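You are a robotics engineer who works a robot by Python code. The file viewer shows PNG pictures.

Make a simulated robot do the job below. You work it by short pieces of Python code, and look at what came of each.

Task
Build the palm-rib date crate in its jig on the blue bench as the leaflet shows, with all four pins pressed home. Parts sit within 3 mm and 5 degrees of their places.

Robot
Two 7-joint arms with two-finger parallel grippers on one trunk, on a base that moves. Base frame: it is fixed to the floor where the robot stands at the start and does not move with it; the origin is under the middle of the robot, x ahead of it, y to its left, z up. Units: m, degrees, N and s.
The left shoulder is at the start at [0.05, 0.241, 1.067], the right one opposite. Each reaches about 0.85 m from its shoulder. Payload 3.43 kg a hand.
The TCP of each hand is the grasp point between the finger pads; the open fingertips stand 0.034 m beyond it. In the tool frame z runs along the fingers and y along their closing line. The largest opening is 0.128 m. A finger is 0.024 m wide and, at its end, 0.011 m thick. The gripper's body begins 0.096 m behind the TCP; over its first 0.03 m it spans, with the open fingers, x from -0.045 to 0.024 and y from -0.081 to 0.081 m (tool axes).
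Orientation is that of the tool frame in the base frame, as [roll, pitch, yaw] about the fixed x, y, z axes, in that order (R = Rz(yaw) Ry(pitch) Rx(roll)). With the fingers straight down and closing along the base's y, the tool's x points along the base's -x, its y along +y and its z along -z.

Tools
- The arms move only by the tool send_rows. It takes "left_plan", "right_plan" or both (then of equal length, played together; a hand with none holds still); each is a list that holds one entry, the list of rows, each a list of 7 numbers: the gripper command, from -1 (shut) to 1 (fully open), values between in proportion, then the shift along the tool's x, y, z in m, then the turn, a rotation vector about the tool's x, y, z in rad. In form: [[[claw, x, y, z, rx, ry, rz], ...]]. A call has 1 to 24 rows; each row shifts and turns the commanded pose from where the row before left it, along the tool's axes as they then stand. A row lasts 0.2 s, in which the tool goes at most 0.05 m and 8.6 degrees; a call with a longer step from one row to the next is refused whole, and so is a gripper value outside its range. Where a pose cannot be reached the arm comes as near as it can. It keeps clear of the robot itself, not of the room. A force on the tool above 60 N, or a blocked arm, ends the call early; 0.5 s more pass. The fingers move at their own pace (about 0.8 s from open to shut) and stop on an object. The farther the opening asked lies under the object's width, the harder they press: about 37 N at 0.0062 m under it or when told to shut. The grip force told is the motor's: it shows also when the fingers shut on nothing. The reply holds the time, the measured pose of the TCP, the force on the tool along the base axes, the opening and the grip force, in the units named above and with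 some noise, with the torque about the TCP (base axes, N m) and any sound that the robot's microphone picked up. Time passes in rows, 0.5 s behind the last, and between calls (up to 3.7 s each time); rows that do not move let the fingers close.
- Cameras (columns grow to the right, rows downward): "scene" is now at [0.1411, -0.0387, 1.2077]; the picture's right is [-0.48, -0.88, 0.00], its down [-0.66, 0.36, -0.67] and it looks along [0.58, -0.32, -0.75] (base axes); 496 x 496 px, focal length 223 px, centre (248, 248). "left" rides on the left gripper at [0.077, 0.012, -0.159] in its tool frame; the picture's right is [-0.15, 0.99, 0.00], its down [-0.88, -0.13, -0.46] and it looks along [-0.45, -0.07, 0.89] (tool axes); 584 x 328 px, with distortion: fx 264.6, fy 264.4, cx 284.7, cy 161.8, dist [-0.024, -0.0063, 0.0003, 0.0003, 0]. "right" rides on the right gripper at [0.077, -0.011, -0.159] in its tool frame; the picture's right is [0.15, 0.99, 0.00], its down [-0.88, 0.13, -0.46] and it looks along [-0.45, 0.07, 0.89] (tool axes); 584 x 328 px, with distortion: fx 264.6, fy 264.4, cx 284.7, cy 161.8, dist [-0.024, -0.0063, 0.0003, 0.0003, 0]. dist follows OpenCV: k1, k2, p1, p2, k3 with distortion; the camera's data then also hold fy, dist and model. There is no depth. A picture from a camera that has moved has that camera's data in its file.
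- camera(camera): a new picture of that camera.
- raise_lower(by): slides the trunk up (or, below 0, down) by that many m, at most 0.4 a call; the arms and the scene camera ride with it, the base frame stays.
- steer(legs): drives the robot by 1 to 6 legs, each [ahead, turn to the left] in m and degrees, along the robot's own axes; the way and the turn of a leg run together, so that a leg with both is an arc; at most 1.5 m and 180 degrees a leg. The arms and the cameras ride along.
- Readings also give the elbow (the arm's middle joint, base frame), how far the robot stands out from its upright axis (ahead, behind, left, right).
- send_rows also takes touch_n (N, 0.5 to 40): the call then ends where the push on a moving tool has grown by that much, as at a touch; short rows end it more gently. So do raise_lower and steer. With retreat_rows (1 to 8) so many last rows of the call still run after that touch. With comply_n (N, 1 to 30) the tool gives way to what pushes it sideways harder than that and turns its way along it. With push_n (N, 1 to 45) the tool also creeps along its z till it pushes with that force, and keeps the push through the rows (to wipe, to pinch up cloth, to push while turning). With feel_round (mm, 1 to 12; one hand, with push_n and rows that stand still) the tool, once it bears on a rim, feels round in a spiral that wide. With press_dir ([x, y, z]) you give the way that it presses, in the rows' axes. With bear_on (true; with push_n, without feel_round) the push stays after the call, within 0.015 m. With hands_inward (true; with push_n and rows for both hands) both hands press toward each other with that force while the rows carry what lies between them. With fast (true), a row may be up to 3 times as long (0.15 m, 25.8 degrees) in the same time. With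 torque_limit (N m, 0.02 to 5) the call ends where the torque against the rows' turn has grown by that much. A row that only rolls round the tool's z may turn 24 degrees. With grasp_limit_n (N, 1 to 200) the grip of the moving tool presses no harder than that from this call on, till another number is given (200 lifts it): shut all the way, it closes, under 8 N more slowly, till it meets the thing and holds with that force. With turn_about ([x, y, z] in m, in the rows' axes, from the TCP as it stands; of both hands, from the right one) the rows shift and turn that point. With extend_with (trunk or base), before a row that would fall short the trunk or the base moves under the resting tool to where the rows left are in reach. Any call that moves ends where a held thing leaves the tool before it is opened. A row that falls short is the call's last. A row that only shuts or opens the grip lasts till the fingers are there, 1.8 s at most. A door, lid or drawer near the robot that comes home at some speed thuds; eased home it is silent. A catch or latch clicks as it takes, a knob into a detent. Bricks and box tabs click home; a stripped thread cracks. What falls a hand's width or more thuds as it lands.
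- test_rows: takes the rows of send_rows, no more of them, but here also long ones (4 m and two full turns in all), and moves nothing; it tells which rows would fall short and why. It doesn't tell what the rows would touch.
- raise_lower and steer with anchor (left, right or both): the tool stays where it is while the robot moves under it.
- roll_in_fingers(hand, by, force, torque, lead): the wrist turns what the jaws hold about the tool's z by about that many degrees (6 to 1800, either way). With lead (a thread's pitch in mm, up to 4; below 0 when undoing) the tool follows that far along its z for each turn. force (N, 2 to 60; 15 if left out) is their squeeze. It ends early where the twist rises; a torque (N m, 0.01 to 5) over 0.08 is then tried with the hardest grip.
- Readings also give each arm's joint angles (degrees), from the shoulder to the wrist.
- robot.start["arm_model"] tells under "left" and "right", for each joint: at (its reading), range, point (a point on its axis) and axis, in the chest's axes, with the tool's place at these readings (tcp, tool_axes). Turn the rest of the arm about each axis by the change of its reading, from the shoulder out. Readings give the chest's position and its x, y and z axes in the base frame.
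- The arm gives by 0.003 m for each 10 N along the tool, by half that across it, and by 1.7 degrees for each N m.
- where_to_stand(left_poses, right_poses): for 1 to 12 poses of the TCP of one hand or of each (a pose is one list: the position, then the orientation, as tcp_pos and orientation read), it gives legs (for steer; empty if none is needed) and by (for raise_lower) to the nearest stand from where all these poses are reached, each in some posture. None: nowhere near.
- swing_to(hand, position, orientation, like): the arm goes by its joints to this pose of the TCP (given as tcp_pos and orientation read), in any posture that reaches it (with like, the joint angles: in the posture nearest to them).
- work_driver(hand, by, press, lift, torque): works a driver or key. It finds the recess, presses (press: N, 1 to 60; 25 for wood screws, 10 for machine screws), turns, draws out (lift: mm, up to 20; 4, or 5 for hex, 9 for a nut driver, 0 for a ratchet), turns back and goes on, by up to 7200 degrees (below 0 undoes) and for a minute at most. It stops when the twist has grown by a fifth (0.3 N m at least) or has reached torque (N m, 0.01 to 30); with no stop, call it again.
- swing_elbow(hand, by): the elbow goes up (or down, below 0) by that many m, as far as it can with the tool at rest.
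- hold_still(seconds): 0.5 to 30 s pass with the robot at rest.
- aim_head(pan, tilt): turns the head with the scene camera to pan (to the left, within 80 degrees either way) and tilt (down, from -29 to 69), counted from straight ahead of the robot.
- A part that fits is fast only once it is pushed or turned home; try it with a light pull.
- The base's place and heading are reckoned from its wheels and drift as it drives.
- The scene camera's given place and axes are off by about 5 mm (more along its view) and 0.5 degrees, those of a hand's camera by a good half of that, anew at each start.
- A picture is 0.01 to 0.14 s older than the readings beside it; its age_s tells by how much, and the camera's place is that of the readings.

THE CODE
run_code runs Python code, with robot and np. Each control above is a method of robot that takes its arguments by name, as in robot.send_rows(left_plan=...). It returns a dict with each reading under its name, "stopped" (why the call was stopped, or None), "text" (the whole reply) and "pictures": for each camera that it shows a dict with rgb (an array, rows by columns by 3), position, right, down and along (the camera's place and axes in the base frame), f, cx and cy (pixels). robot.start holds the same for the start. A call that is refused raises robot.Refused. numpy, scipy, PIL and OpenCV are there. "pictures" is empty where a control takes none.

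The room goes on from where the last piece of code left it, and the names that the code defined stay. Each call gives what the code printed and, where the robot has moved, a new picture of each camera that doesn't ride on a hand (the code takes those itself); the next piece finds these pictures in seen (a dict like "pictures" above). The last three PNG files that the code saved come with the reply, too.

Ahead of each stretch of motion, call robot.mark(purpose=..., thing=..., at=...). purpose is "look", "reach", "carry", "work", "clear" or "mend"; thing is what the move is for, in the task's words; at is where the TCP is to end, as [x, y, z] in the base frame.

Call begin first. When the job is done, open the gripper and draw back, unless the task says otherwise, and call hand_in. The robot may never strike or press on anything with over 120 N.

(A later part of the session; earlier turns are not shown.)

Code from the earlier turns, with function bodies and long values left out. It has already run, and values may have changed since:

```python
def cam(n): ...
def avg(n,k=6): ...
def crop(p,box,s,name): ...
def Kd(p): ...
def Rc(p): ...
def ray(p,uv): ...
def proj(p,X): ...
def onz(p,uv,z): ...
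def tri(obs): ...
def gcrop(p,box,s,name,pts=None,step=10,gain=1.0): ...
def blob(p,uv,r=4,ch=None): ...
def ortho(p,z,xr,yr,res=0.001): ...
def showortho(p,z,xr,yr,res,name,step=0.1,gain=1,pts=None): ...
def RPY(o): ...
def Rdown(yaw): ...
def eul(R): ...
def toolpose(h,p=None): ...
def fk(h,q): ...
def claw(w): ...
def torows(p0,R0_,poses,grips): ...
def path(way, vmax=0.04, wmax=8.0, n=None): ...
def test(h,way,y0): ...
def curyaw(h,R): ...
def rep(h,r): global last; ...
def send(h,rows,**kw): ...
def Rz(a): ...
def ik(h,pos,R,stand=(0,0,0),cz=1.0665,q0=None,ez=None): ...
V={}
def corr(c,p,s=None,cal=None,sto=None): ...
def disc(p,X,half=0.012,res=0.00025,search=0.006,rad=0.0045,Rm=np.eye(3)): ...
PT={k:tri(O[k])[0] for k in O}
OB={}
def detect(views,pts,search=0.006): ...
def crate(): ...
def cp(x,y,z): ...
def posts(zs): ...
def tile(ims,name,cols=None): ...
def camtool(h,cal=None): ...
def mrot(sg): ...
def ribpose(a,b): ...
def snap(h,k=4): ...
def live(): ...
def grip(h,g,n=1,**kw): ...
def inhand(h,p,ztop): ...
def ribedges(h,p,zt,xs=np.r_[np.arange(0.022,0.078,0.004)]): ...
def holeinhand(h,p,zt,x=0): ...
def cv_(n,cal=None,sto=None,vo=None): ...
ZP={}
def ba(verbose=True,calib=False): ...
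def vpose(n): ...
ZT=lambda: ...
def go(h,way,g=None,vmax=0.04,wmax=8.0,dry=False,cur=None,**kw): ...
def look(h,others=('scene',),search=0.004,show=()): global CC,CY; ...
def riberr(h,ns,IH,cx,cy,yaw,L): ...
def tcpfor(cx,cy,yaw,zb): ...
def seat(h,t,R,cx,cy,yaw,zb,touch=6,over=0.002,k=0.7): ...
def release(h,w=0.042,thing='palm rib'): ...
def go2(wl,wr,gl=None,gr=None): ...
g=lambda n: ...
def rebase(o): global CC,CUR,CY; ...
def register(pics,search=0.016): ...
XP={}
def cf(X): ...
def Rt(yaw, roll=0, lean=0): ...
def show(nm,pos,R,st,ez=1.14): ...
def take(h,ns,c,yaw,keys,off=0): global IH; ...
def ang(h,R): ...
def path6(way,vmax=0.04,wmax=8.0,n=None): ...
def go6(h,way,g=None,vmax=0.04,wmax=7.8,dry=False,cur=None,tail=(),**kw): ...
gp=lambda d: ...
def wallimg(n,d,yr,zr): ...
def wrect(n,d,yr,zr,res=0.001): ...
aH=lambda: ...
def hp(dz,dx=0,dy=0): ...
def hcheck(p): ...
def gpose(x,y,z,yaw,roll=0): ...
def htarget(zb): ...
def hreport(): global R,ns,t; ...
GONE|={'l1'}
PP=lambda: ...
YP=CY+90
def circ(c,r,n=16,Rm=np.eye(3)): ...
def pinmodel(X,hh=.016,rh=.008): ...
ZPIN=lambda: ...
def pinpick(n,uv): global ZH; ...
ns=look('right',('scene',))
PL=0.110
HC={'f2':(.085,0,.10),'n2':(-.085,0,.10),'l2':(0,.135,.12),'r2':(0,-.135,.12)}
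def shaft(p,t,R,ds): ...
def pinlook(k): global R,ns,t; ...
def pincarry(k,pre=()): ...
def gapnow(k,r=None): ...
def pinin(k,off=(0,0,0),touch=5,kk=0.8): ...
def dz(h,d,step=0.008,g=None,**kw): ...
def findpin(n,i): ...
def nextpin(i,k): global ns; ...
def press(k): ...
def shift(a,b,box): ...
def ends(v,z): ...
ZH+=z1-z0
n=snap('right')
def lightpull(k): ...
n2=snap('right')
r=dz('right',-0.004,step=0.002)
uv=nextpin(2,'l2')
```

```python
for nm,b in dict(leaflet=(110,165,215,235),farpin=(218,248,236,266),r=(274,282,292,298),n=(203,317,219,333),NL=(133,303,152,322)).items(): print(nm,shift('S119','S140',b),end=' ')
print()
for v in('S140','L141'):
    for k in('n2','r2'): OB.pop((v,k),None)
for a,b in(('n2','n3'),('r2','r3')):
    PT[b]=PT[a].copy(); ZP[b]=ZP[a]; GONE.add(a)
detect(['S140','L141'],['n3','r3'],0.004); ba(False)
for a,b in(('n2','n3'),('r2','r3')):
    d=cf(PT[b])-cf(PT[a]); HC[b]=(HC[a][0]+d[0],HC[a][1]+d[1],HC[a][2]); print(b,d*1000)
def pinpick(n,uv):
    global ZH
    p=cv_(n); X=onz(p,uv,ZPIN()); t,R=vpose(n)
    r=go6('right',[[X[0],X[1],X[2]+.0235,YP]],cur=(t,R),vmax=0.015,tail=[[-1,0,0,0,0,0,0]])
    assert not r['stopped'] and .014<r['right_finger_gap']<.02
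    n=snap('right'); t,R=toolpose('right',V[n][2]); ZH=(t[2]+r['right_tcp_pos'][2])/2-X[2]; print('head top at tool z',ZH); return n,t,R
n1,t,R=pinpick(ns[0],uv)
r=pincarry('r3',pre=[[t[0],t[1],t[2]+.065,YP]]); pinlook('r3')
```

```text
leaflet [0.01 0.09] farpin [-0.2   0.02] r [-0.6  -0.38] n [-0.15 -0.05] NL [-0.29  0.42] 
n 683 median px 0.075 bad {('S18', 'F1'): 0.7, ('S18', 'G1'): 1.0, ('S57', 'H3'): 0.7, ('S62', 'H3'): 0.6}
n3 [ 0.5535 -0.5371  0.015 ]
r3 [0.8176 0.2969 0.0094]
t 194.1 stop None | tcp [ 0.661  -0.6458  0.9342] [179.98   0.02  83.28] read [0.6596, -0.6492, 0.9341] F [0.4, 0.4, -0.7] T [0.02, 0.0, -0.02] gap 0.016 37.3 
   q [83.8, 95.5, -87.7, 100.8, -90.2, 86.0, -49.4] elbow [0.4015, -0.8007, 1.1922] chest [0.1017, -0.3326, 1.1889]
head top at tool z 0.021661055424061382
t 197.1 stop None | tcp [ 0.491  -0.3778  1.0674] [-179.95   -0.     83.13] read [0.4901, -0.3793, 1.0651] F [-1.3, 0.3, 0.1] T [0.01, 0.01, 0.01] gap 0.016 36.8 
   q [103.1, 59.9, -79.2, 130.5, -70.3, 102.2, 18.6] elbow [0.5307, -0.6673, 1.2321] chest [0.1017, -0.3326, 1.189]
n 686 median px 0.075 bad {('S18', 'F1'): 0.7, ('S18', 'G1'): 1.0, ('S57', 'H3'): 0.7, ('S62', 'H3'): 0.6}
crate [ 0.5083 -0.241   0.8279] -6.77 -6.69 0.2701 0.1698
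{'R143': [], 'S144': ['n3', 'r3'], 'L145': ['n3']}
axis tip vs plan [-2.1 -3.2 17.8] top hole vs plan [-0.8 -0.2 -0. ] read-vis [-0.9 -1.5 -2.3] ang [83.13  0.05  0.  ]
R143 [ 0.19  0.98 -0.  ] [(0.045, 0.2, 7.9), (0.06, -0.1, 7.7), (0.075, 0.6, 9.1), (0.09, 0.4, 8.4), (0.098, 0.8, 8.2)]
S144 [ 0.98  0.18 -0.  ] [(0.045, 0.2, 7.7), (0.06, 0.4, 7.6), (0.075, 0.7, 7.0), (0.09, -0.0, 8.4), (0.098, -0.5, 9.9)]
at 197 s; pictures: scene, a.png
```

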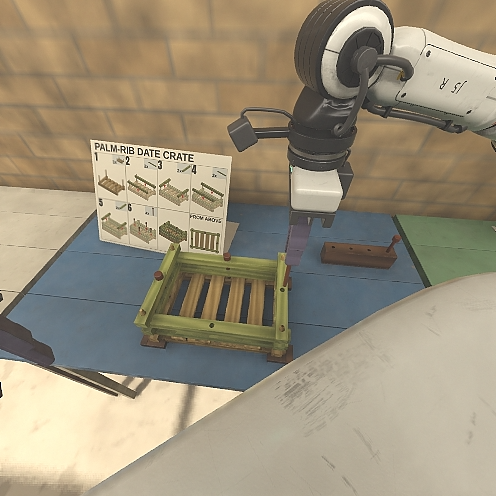

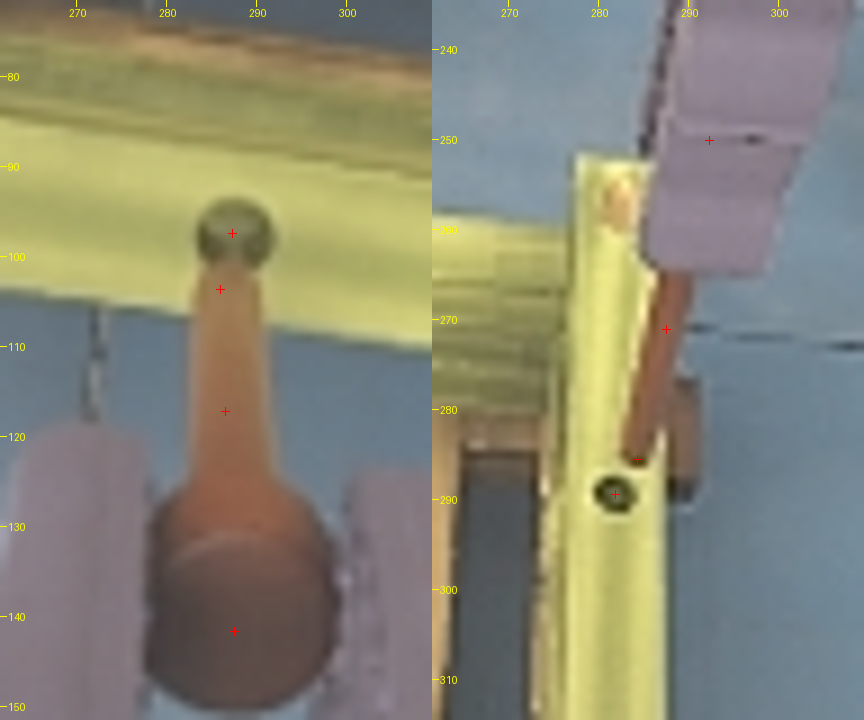

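```python
def pinin(k,off=(0,0),touch=6,kk=0.85):
    hx,hy,hz=HC[k]; aim=(cp(hx,hy,0)+2*PT[k])[:2]/3; a0=np.array(ang('right',R)); a1=a0+0.6*(np.array([a0[0],0,0])-a0); Q=Rt(*a1)
    tp=np.array([off[0],off[1],ZH+PL]); tip=t+R@tp; xy=tip[:2]+kk*(aim-tip[:2])
    zs=np.linspace(tip[2]-.003,ZT()+hz-.050,7)
    r=send('right',torows(t,R,[(np.r_[xy,z]-Q@tp,Q) for z in zs],[-1]*7),touch_n=touch); return gapnow(k)
g_=pinin('r3',(.0002,.0004))
assert g_<0.050
r=press('r3')
n=snap('right'); gcrop(V[n][2],(100,60,420,220),4,'a.png',gain=1.4,step=20)
```

```text
t 200.6 stop stopped in row 7 (right hand): the force on the tool changed by as much as was asked; the commanded pose now lies on the row's line, as far along as the tool got | tcp [ 0.4942 -0.3743  1.0008] [-179.88   -0.     83.26] read [0.4941, -0.3766, 1.0008] F [0.7, 0.2, -2.0] T [0.04, 0.05, 0.0] gap 0.016 37.2 
   q [94.3, 61.4, -83.8, 133.6, -81.6, 95.7, 17.9] elbow [0.5298, -0.6743, 1.2031] chest [0.1017, -0.3325, 1.1889]
head over rib mm 45.2 []
head over rib mm 45.2 []
t 204.1 stop stopped in row 13 (right hand): the force on the tool changed by as much as was asked; the commanded pose now lies on the row's line, as far along as the tool got | tcp [ 0.4931 -0.3745  0.9556] [-179.88    0.11   83.32] read [0.494, -0.3761, 0.9529] F [-1.5, -1.4, 3.2] T [-0.06, 0.06, -0.05] gap 0.016 36.8 
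   q [87.7, 61.7, -87.2, 134.2, -90.1, 91.4, 17.6] elbow [0.5309, -0.674, 1.1813] chest [0.1021, -0.3329, 1.1891]
head over rib mm -1.4 ['heard: snap']
at 204 s; pictures: scene, a.png
```

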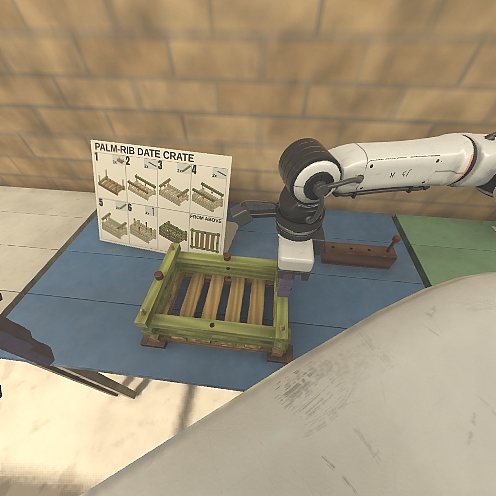

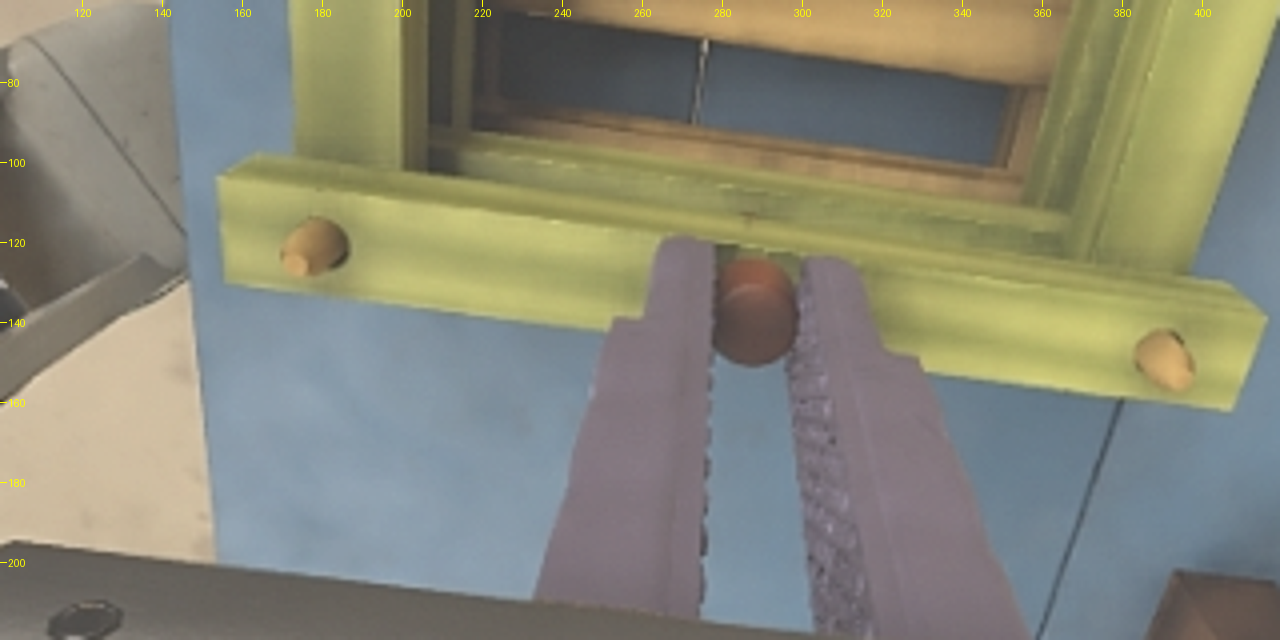

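```python
r=dz('right',0.003,step=0.003); gapnow('r3'); n2=snap('right')
print('rib in hand picture',shift(n,n2,(160,95,235,150)),shift(n,n2,(340,115,410,165)))
```

```text
t 204.5 stop None | tcp [ 0.4946 -0.376   0.9556] [-179.88    0.19   83.3 ] read [0.4941, -0.3759, 0.9531] F [-1.4, -1.5, -4.1] T [-0.12, -0.07, 0.03] gap 0.016 36.7 
   q [87.8, 61.5, -87.2, 134.2, -90.0, 91.5, 17.8] elbow [0.5317, -0.6734, 1.1816] chest [0.1025, -0.333, 1.1891]
head over rib mm -1.3 []
rib in hand picture [-0.02  0.09] [ 0.01 -0.03]
at 205 s; pictures: scene
```

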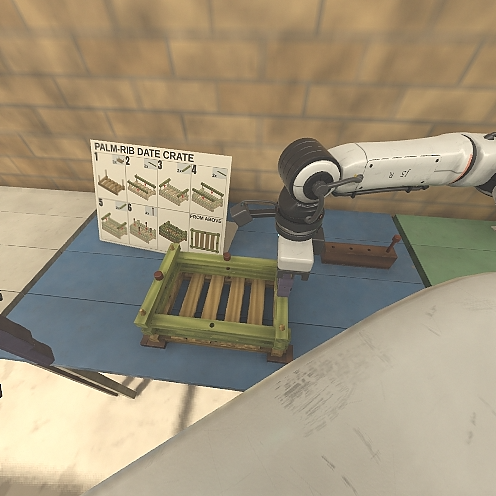

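```python
GONE.add('n3'); PT['n4']=PT['n3'].copy(); ZP['n4']=ZP['n3']
uv=nextpin(3,'r3')
c=cf(PT['n4']); print(c,cf(PT['n3'])); HC['n4']=(c[0]+.0003,c[1]-.0005,.10)
```

```text
t 208.4 stop None | tcp [ 0.656  -0.6953  0.9622] [-179.89    0.01   83.24] read [0.655, -0.6958, 0.9618] F [0.8, -0.5, 0.3] T [0.02, 0.03, 0.01] gap 0.0363 0.1 
   q [87.9, 100.3, -86.5, 97.6, -89.4, 91.4, -57.5] elbow [0.3796, -0.8096, 1.1916] chest [0.1017, -0.3332, 1.1878]
n 688 median px 0.075 bad {('S18', 'F1'): 0.7, ('S18', 'G1'): 1.0, ('S57', 'H3'): 0.7, ('S62', 'H3'): 0.6}
crate [ 0.5083 -0.241   0.8279] -6.77 -6.69 0.2701 0.1698
{'R148': [], 'S149': ['n4'], 'L150': ['n4']}
[array([ 0.0847, -0.0006,  0.8983]), array([-0.0856,  0.001 ,  0.898 ]), array([0.0001, 0.1345, 0.9183]), array([-0.0008, -0.1352,  0.918 ]), array([-0.0851,  0.0005,  0.8981]), array([ 0.    , -0.1349,  0.918 ])]
pin 3 [ 0.2012 -0.435   0.9125] 0.053
[-0.0847 -0.      0.898 ] [-0.0851  0.0005  0.8981]
at 208 s; pictures: scene, b.png, a.png
```

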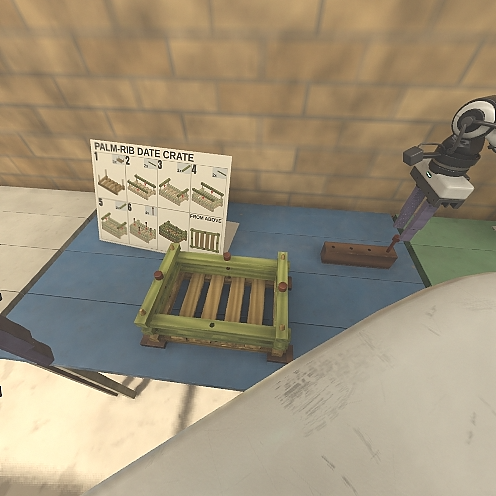

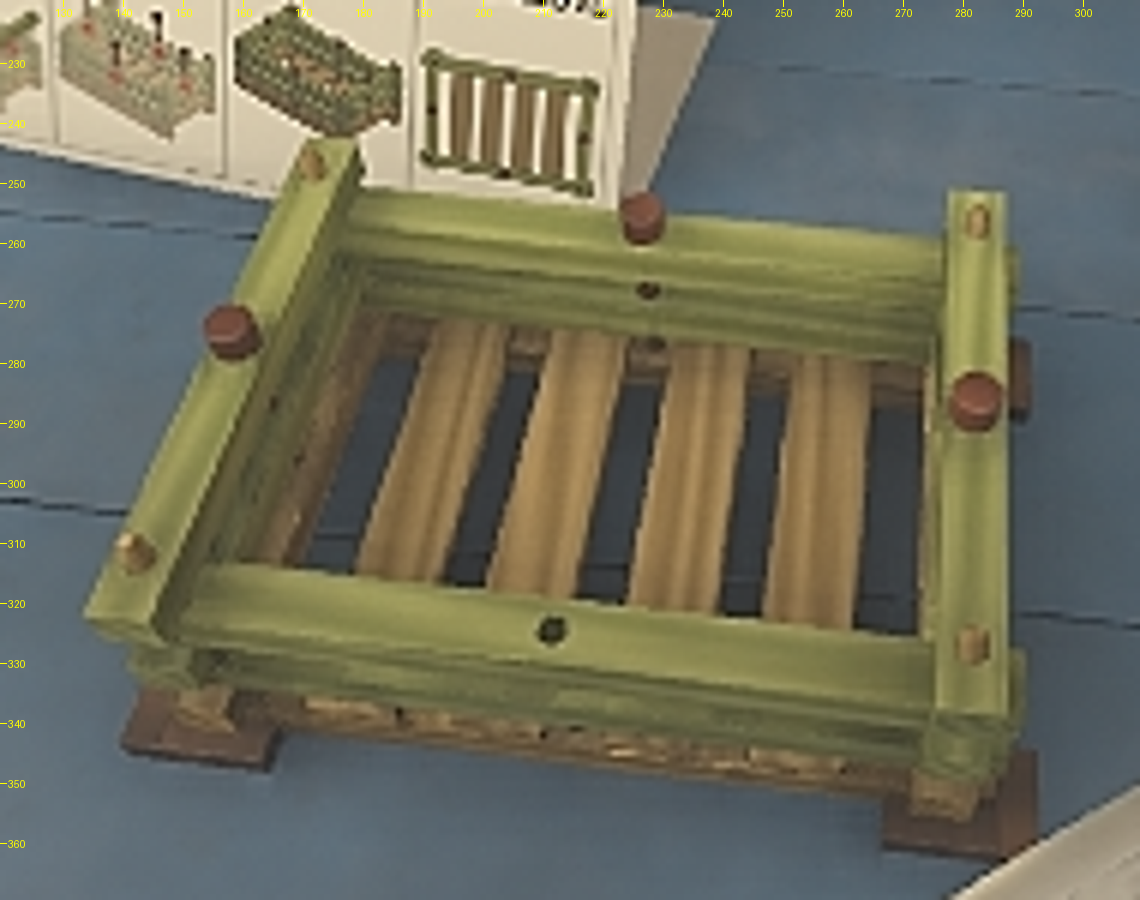

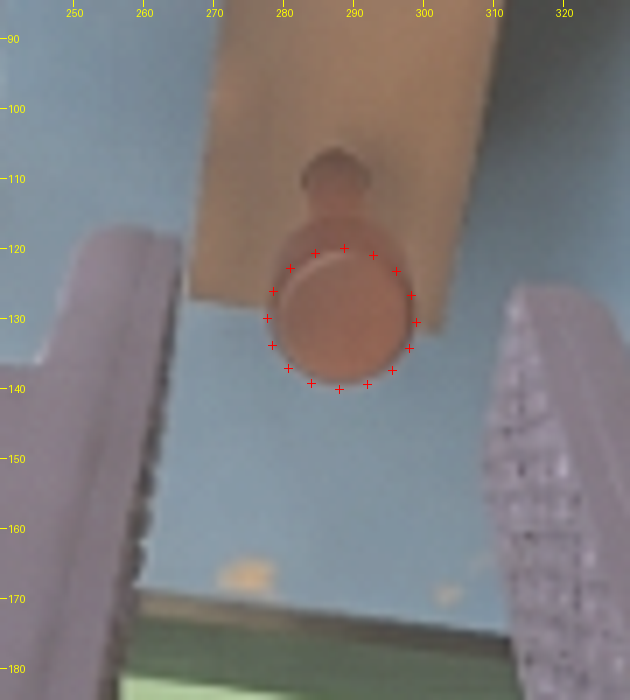

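```python
def pinpick(n,uv):
    global ZH
    p=cv_(n); X=onz(p,uv,ZPIN()); t,R=vpose(n)
    r=go6('right',[[X[0],X[1],X[2]+.0245,YP]],cur=(t,R),vmax=0.015,tail=[[-1,0,0,0,0,0,0]])
    assert not r['stopped'] and .014<r['right_finger_gap']<.02
    n=snap('right'); t,R=toolpose('right',V[n][2]); ZH=(t[2]+r['right_tcp_pos'][2])/2-X[2]; print('head top at tool z',ZH); return n,t,R
n1,t,R=pinpick(ns[0],uv)
hx,hy,hz=HC['n4']; zc=ZT()+.154+ZH+PL
robot.mark(purpose='carry',thing='pin',at=[*map(float,cp(hx,hy,ZT()+hz+.014+ZH))])
r=go6('right',[[t[0],t[1],t[2]+.065,YP],[*cp(.155,-.36,zc-.004),YP],[*cp(-.02,-.06,zc),YP],[*cp(hx,hy,ZT()+hz+.016+ZH+PL),YP]])
pinlook('n4')
```

```text
t 210.1 stop None | tcp [ 0.6578 -0.6958  0.9378] [179.47   0.13  83.31] read [0.6573, -0.6983, 0.9342] F [-1.0, -0.5, 0.1] T [-0.01, -0.02, -0.01] gap 0.0164 37.6 
   q [85.4, 100.4, -89.2, 97.7, -90.0, 85.9, -57.5] elbow [0.3761, -0.8102, 1.1905] chest [0.1018, -0.3333, 1.1878]
head top at tool z 0.023523782177916508
t 214.1 stop None | tcp [ 0.4236 -0.2351  1.0489] [-179.43   -0.13   83.36] read [0.4234, -0.2355, 1.0479] F [0.2, 0.9, 0.6] T [-0.01, -0.02, 0.01] gap 0.0163 37.6 
   q [101.9, 27.8, -83.1, 119.6, -74.3, 95.1, 38.4] elbow [0.5632, -0.4996, 1.2474] chest [0.1031, -0.3324, 1.1885]
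n 691 median px 0.075 bad {('S18', 'F1'): 0.7, ('S18', 'G1'): 1.0, ('S57', 'H3'): 0.6, ('S62', 'H3'): 0.6}
crate [ 0.5083 -0.241   0.8279] -6.77 -6.69 0.2701 0.1698
{'R152': ['n4'], 'S153': ['n4'], 'L154': ['n4']}
axis tip vs plan [-1.2 -3.3 17.4] top hole vs plan [-0.5  0.5  0.2] read-vis [-0.8 -0.4 -1. ] ang [83.36  0.56  0.13]
R152 [ 0.19  0.98 -0.  ] [(0.045, 0.2, 9.9), (0.06, 0.7, 11.1), (0.075, -0.8, 8.3), (0.09, -0.8, 8.5), (0.098, -0.8, 8.6)]
S153 [ 0.9  -0.44  0.  ] [(0.045, -3.9, 4.4), (0.06, 0.1, 8.1), (0.075, 0.2, 7.7), (0.09, 0.8, 8.5), (0.098, -1.3, 11.5)]
L154 [ 0.82  0.58 -0.  ] [(0.045, -0.1, 7.7), (0.06, -0.4, 8.1), (0.075, 0.3, 9.6), (0.09, -0.1, 8.6), (0.098, 0.3, 10.7)]
at 214 s; pictures: scene, a.png
```

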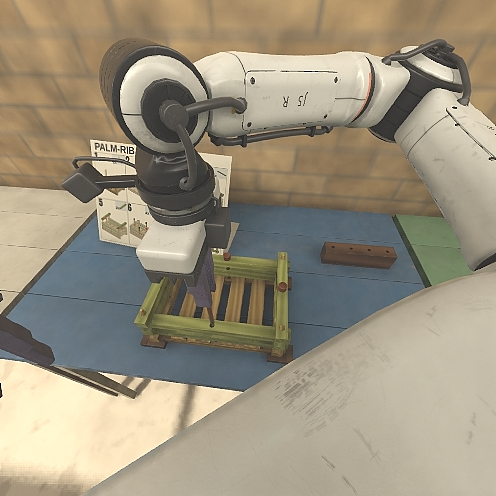

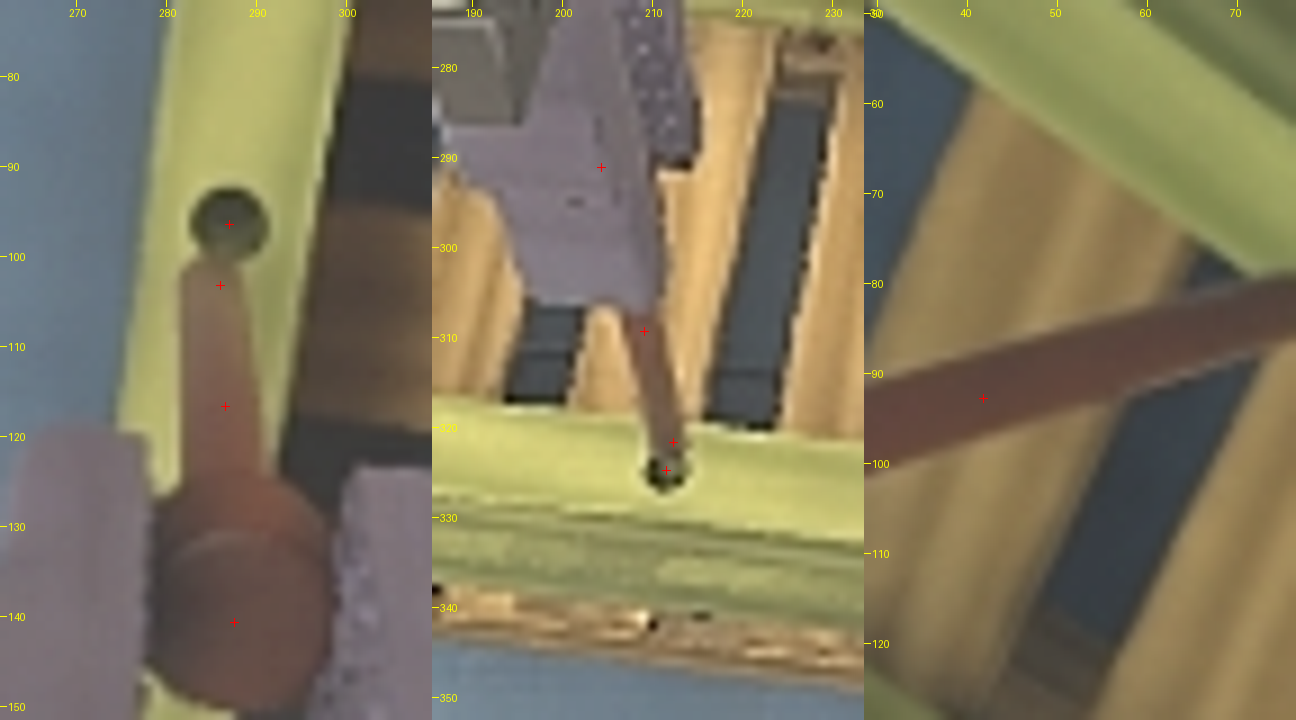

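```python
def pinin(k,off=(0,0),touch=6,kk=0.85):
    hx,hy,hz=HC[k]; aim=(cp(hx,hy,0)+2*PT[k])[:2]/3; a0=np.array(ang('right',R))
    a1=a0+0.7*(np.array([a0[0],np.degrees(off[1]/PL),-np.degrees(off[0]/PL)])-a0); Q=Rt(*a1)
    tp=np.array([off[0],off[1],ZH+PL]); tip=t+R@tp; xy=tip[:2]+kk*(aim-tip[:2])
    zs=np.linspace(tip[2]-.003,ZT()+hz-.046,7)
    r=send('right',torows(t,R,[(np.r_[xy,z]-Q@tp,Q) for z in zs],[-1]*7),touch_n=touch); return gapnow(k)
g_=pinin('n4',(.0003,-.0009))
assert g_<0.0515
r=press('n4')
n=snap('right'); gcrop(V[n][2],(200,60,520,220),4,'a.png',gain=1.4,step=20)
```

```text
t 217.1 stop None | tcp [ 0.4245 -0.2299  0.9848] [179.68  -0.08  83.3 ] read [0.4249, -0.2323, 0.9852] F [-0.8, 0.3, 3.1] T [-0.01, 0.01, 0.01] gap 0.0163 36.5 
   q [95.6, 27.2, -89.3, 121.6, -84.3, 90.3, 39.6] elbow [0.5676, -0.4895, 1.2188] chest [0.103, -0.3324, 1.1885]
head over rib mm 47.5 []
head over rib mm 47.5 []
t 220.2 stop None | tcp [ 0.4247 -0.2312  0.934 ] [179.61  -0.42  83.28] read [0.4237, -0.2317, 0.9338] F [-0.2, -4.9, 28.4] T [-0.13, 0.1, -0.02] gap 0.0163 36.9 
   q [90.9, 27.1, -94.8, 121.9, -92.0, 85.8, 40.0] elbow [0.5712, -0.4932, 1.1899] chest [0.1018, -0.3336, 1.1891]
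head over rib mm -3.6 ['heard: snap']
at 220 s; pictures: scene, a.png
```

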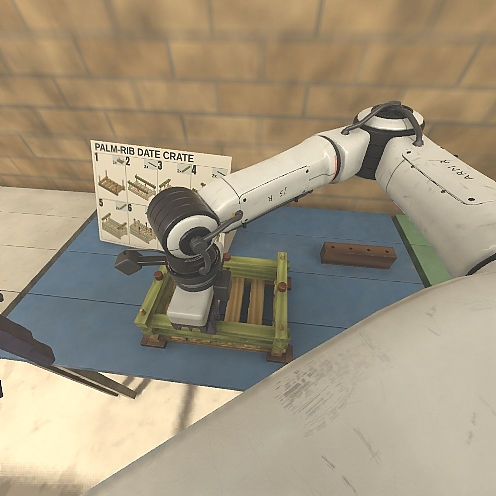

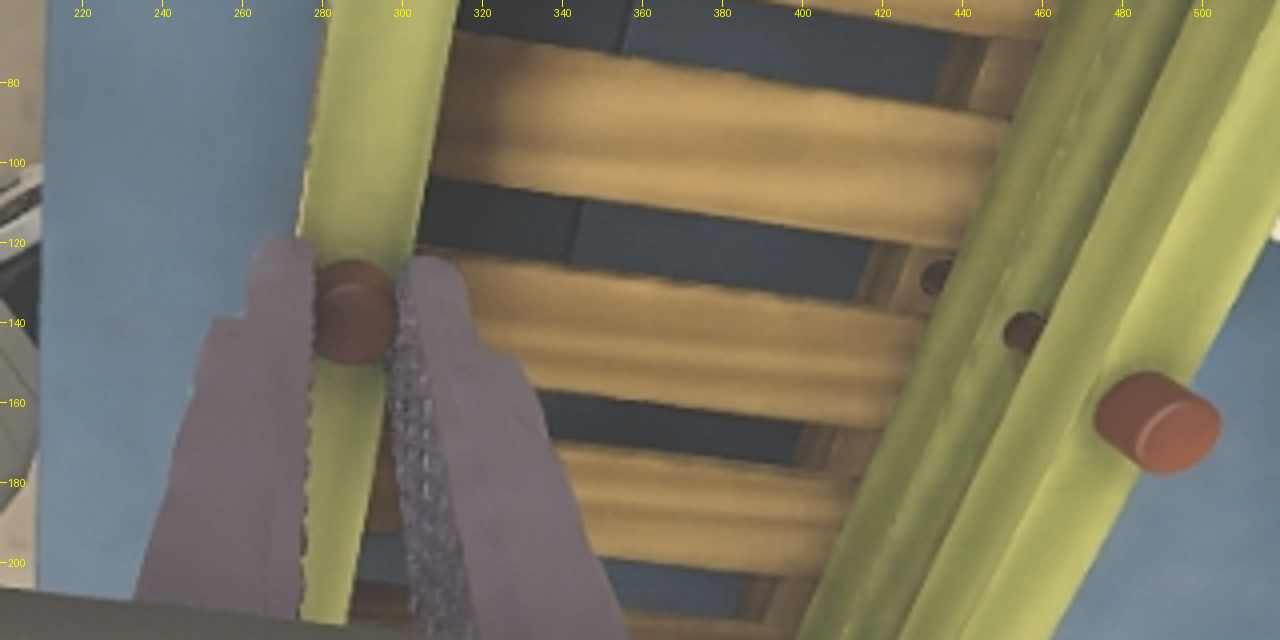

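```python
r=dz('right',0.0135,step=0.005); gapnow('n4'); n2=snap('right')
print('crate in hand picture',shift(n,n2,(465,145,512,185)),shift(n,n2,(420,110,465,150)))
```

```text
t 221.3 stop None | tcp [ 0.4247 -0.2311  0.9372] [-179.9    -0.15   83.34] read [0.4249, -0.2316, 0.9345] F [-1.6, 0.4, -4.5] T [0.12, 0.16, -0.02] gap 0.0163 37.3 
   q [91.0, 27.3, -94.5, 121.9, -91.5, 85.9, 39.8] elbow [0.5715, -0.4961, 1.1884] chest [0.1023, -0.3327, 1.1889]
head over rib mm -1.7 []
crate in hand picture [0.17 0.57] [0.17 0.32]
at 221 s; pictures: scene
```

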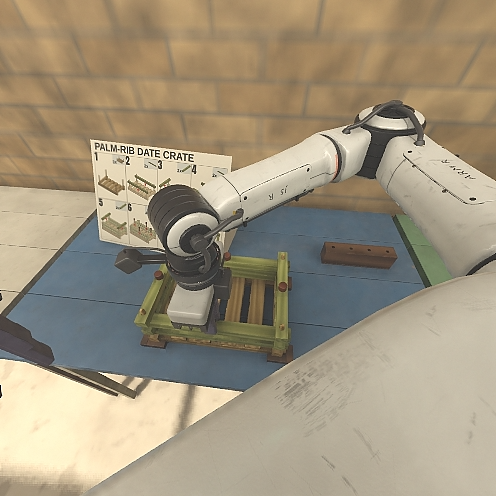

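```python
GONE.add('n4'); end=cp(.07,-.25,1.06)
robot.mark(purpose='clear',thing='palm-rib date crate',at=[*map(float,end)])
r=send('right',[[-1,0,0,.002,0,0,0],[claw(.04),0,0,0,0,0,0]]); t,R=toolpose('right')
r=go6('right',[[t[0],t[1],.985,YP],[*cp(-.02,-.06,1.045),YP-15],[*end,YP-60]],g=1)
s=snap('scene',8); l=snap('left',8); n=snap('right',8)
def frame():
    P_=[]
    for x in(-.085,.085):
        for sx in(-.011,.011): P_+=[cp(x+sx,y,ZT()+.10) for y in(-.1,-.05,.05,.1)]
    for y in(-.135,.135):
        for sy in(-.011,.011): P_+=[cp(x,y+sy,ZT()+.12) for x in(-.105,-.04,.04,.105)]
    return np.array(P_+[cp(x,y,ZT()+z+.014) for x,y,z in[(.085,0,.1),(-.085,0,.1),(0,.135,.12),(0,-.135,.12)]])
gcrop(V[s][2],(120,220,310,370),6,'a.png',pts=proj(cv_(s),frame())); gcrop(V[l][2],(0,0,260,260),4,'b.png',pts=proj(cv_(l),frame()),step=20,gain=1.5); gcrop(V[n][2],(0,0,584,328),2,'c.png',step=50,gain=1.3)
for nm,b in dict(leaflet=(110,165,215,235),block=(318,240,372,268),FR=(274,249,292,272),NR=(272,318,292,348),NL=(133,303,152,322)).items(): print(nm,shift('S119',s,b),end=' ')
print('leaflet corner',proj(cv_(s),XP['leafTR']))
```

```text
t 222.2 stop None | tcp [ 0.4254 -0.231   0.9368] [179.76  -0.12  83.23] read [0.4254, -0.2312, 0.934] F [-0.5, -0.6, 0.2] T [-0.01, -0.04, 0.01] gap 0.04 0.1 
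   q [91.0, 27.0, -94.7, 121.7, -91.8, 86.1, 40.0] elbow [0.5711, -0.4935, 1.1939] chest [0.1022, -0.3327, 1.1891]
t 224.9 stop None | tcp [ 0.5497 -0.499   1.0603] [179.87   0.04  23.4 ] read [0.5472, -0.4986, 1.0599] F [-0.8, 0.3, 0.0] T [-0.02, -0.01, -0.01] gap 0.1282 0.0 
   q [103.7, 84.3, -81.0, 127.2, -74.8, 107.2, 50.3] elbow [0.4521, -0.7657, 1.1997] chest [0.1025, -0.3313, 1.1884]
leaflet [-0.06 -0.12] block [0.53 0.25] FR [-0.82 -0.87] NR [-0.3  -1.43] NL [-0.27  0.35] leaflet corner [231.3458 156.1403]
at 225 s; pictures: scene, a.png, b.png, c.png
```

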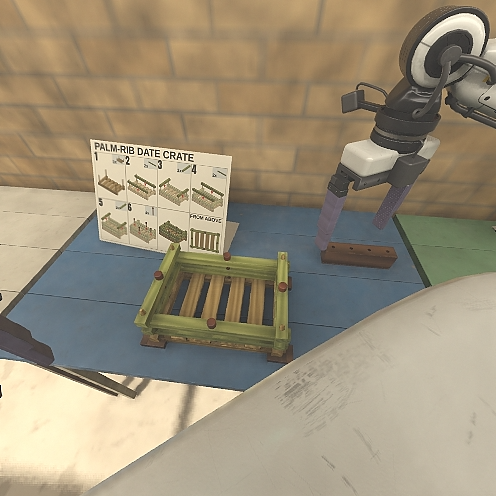

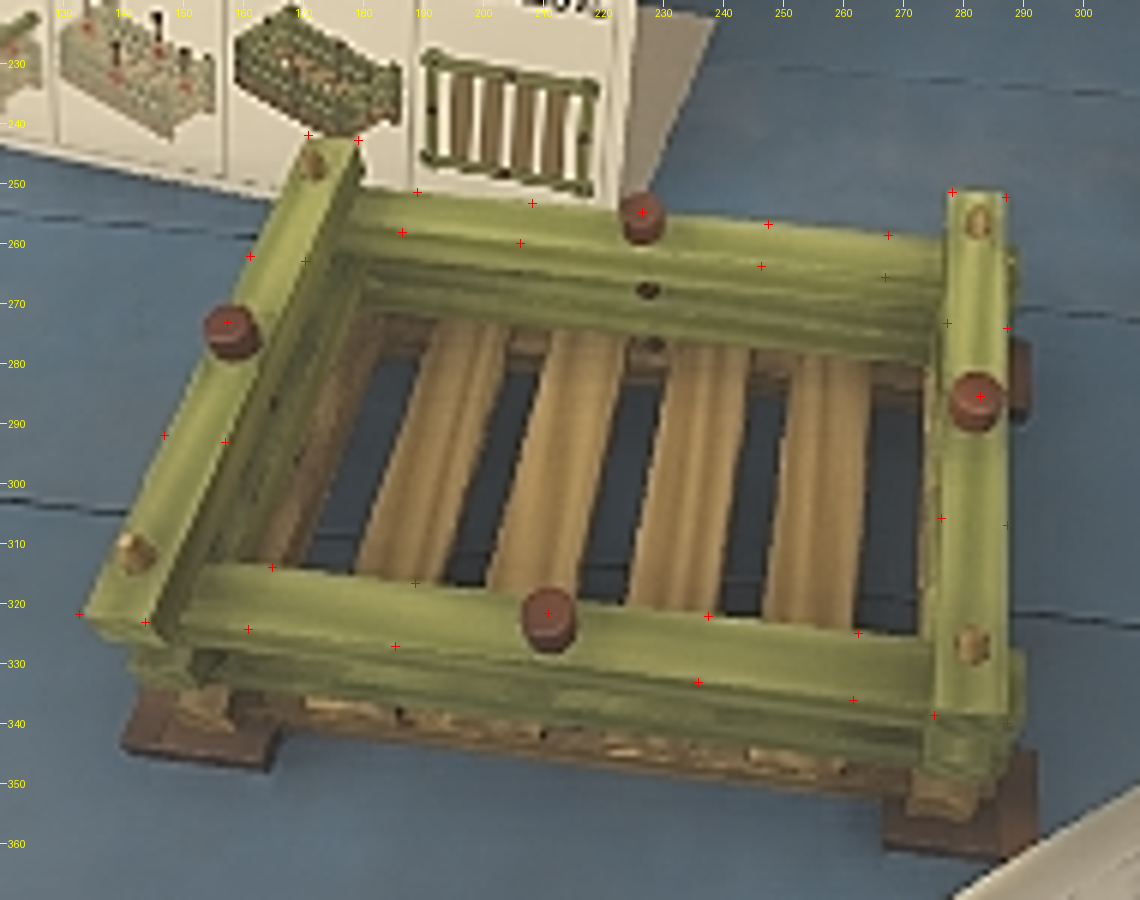

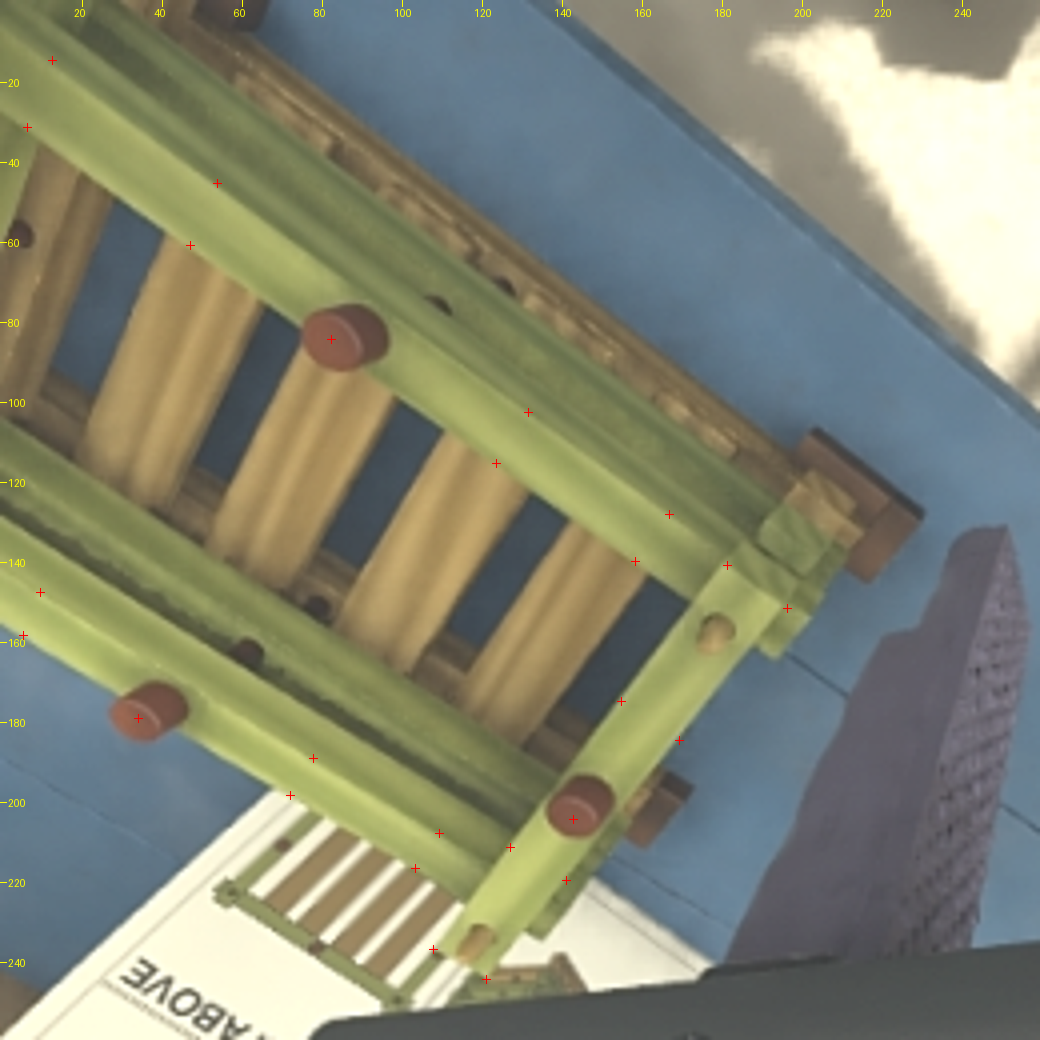

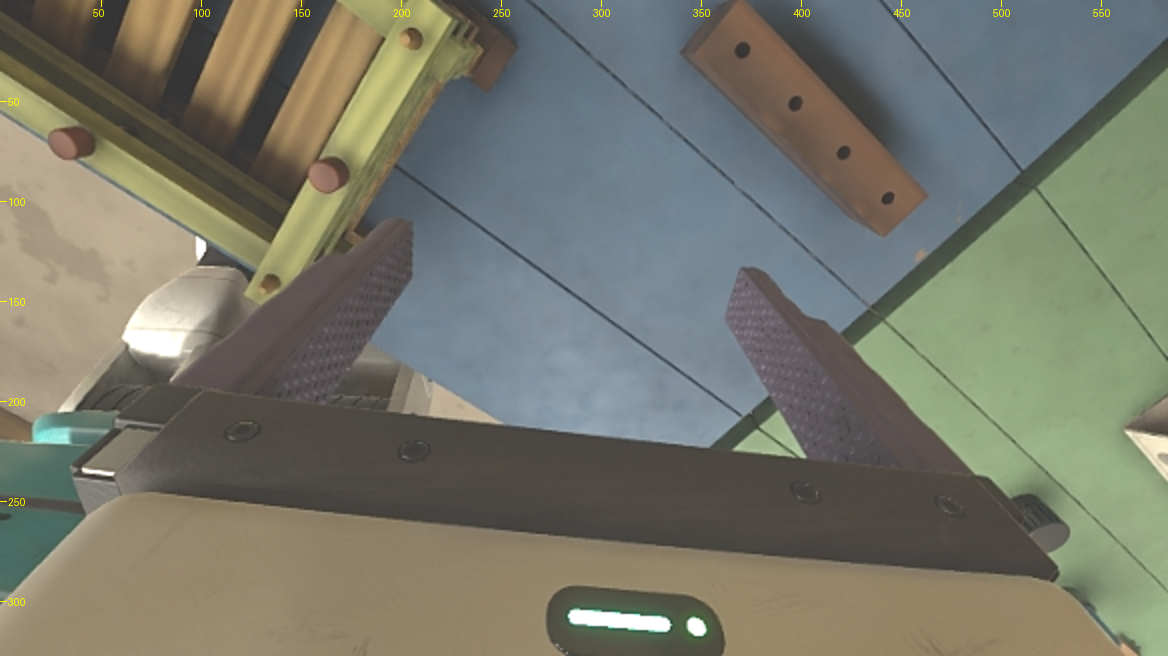

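```python
S_,L_,R_=cv_(s),cv_(l),cv_(n)
us=lambda x,y:(120+x/6-.5,220+y/6-.5); ul=lambda x,y:(x/4-.5,y/4-.5); ur=lambda x,y:(x/2-.5,y/2-.5)
for nm,o,pl in [('pin far',[(S_,us(642,211)),(L_,ul(139,716))],(.085,0,.114)),('pin near',[(S_,us(549,613)),(L_,ul(333,340))],(-.085,0,.114)),('pin left',[(S_,us(229,324)),(L_,ul(573,813))],(0,.135,.134)),('pin right',[(S_,us(977,394)),(R_,ur(326,177))],(0,-.135,.134)),('post FR',[(S_,us(980,213)),(R_,ur(409,41))],(.085,-.135,.132)),('post NR',[(S_,us(975,640)),(R_,ur(265,289))],(-.085,-.135,.132)),('post NL',[(S_,us(128,545)),(L_,ul(711,643))],(-.085,.135,.132))]:
    X,e=tri(o); print(nm,((cf(X)-pl-[0,0,ZT()])*1000).round(1),e)
```

```text
pin far [-0.4  0.   0.2] [array([0.1, 0.3]), array([-0.2,  0.5])]
pin near [ 0.6  0.  -1.1] [array([0. , 0.1]), array([-0. ,  0.1])]
pin left [-1.1 -1.2 -0.4] [array([0.1, 0.3]), array([-0.1,  0.5])]
pin right [ 2.3  0.5 -2.2] [array([0.2, 0.1]), array([-0.4, -0.4])]
post FR [ 2.  -0.2 -2.7] [array([0.3, 0.2]), array([-0.6, -0.8])]
post NR [ 1.2 -0.2 -4.1] [array([0.1, 0. ]), array([-0.2, -0.1])]
post NL [-0.5 -0.3 -1.1] [array([0. , 0.1]), array([-0.1,  0.2])]
at 225 s; pictures: none, as the robot has not moved
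```

Request:
hand_in()

```text
Handed in.
```

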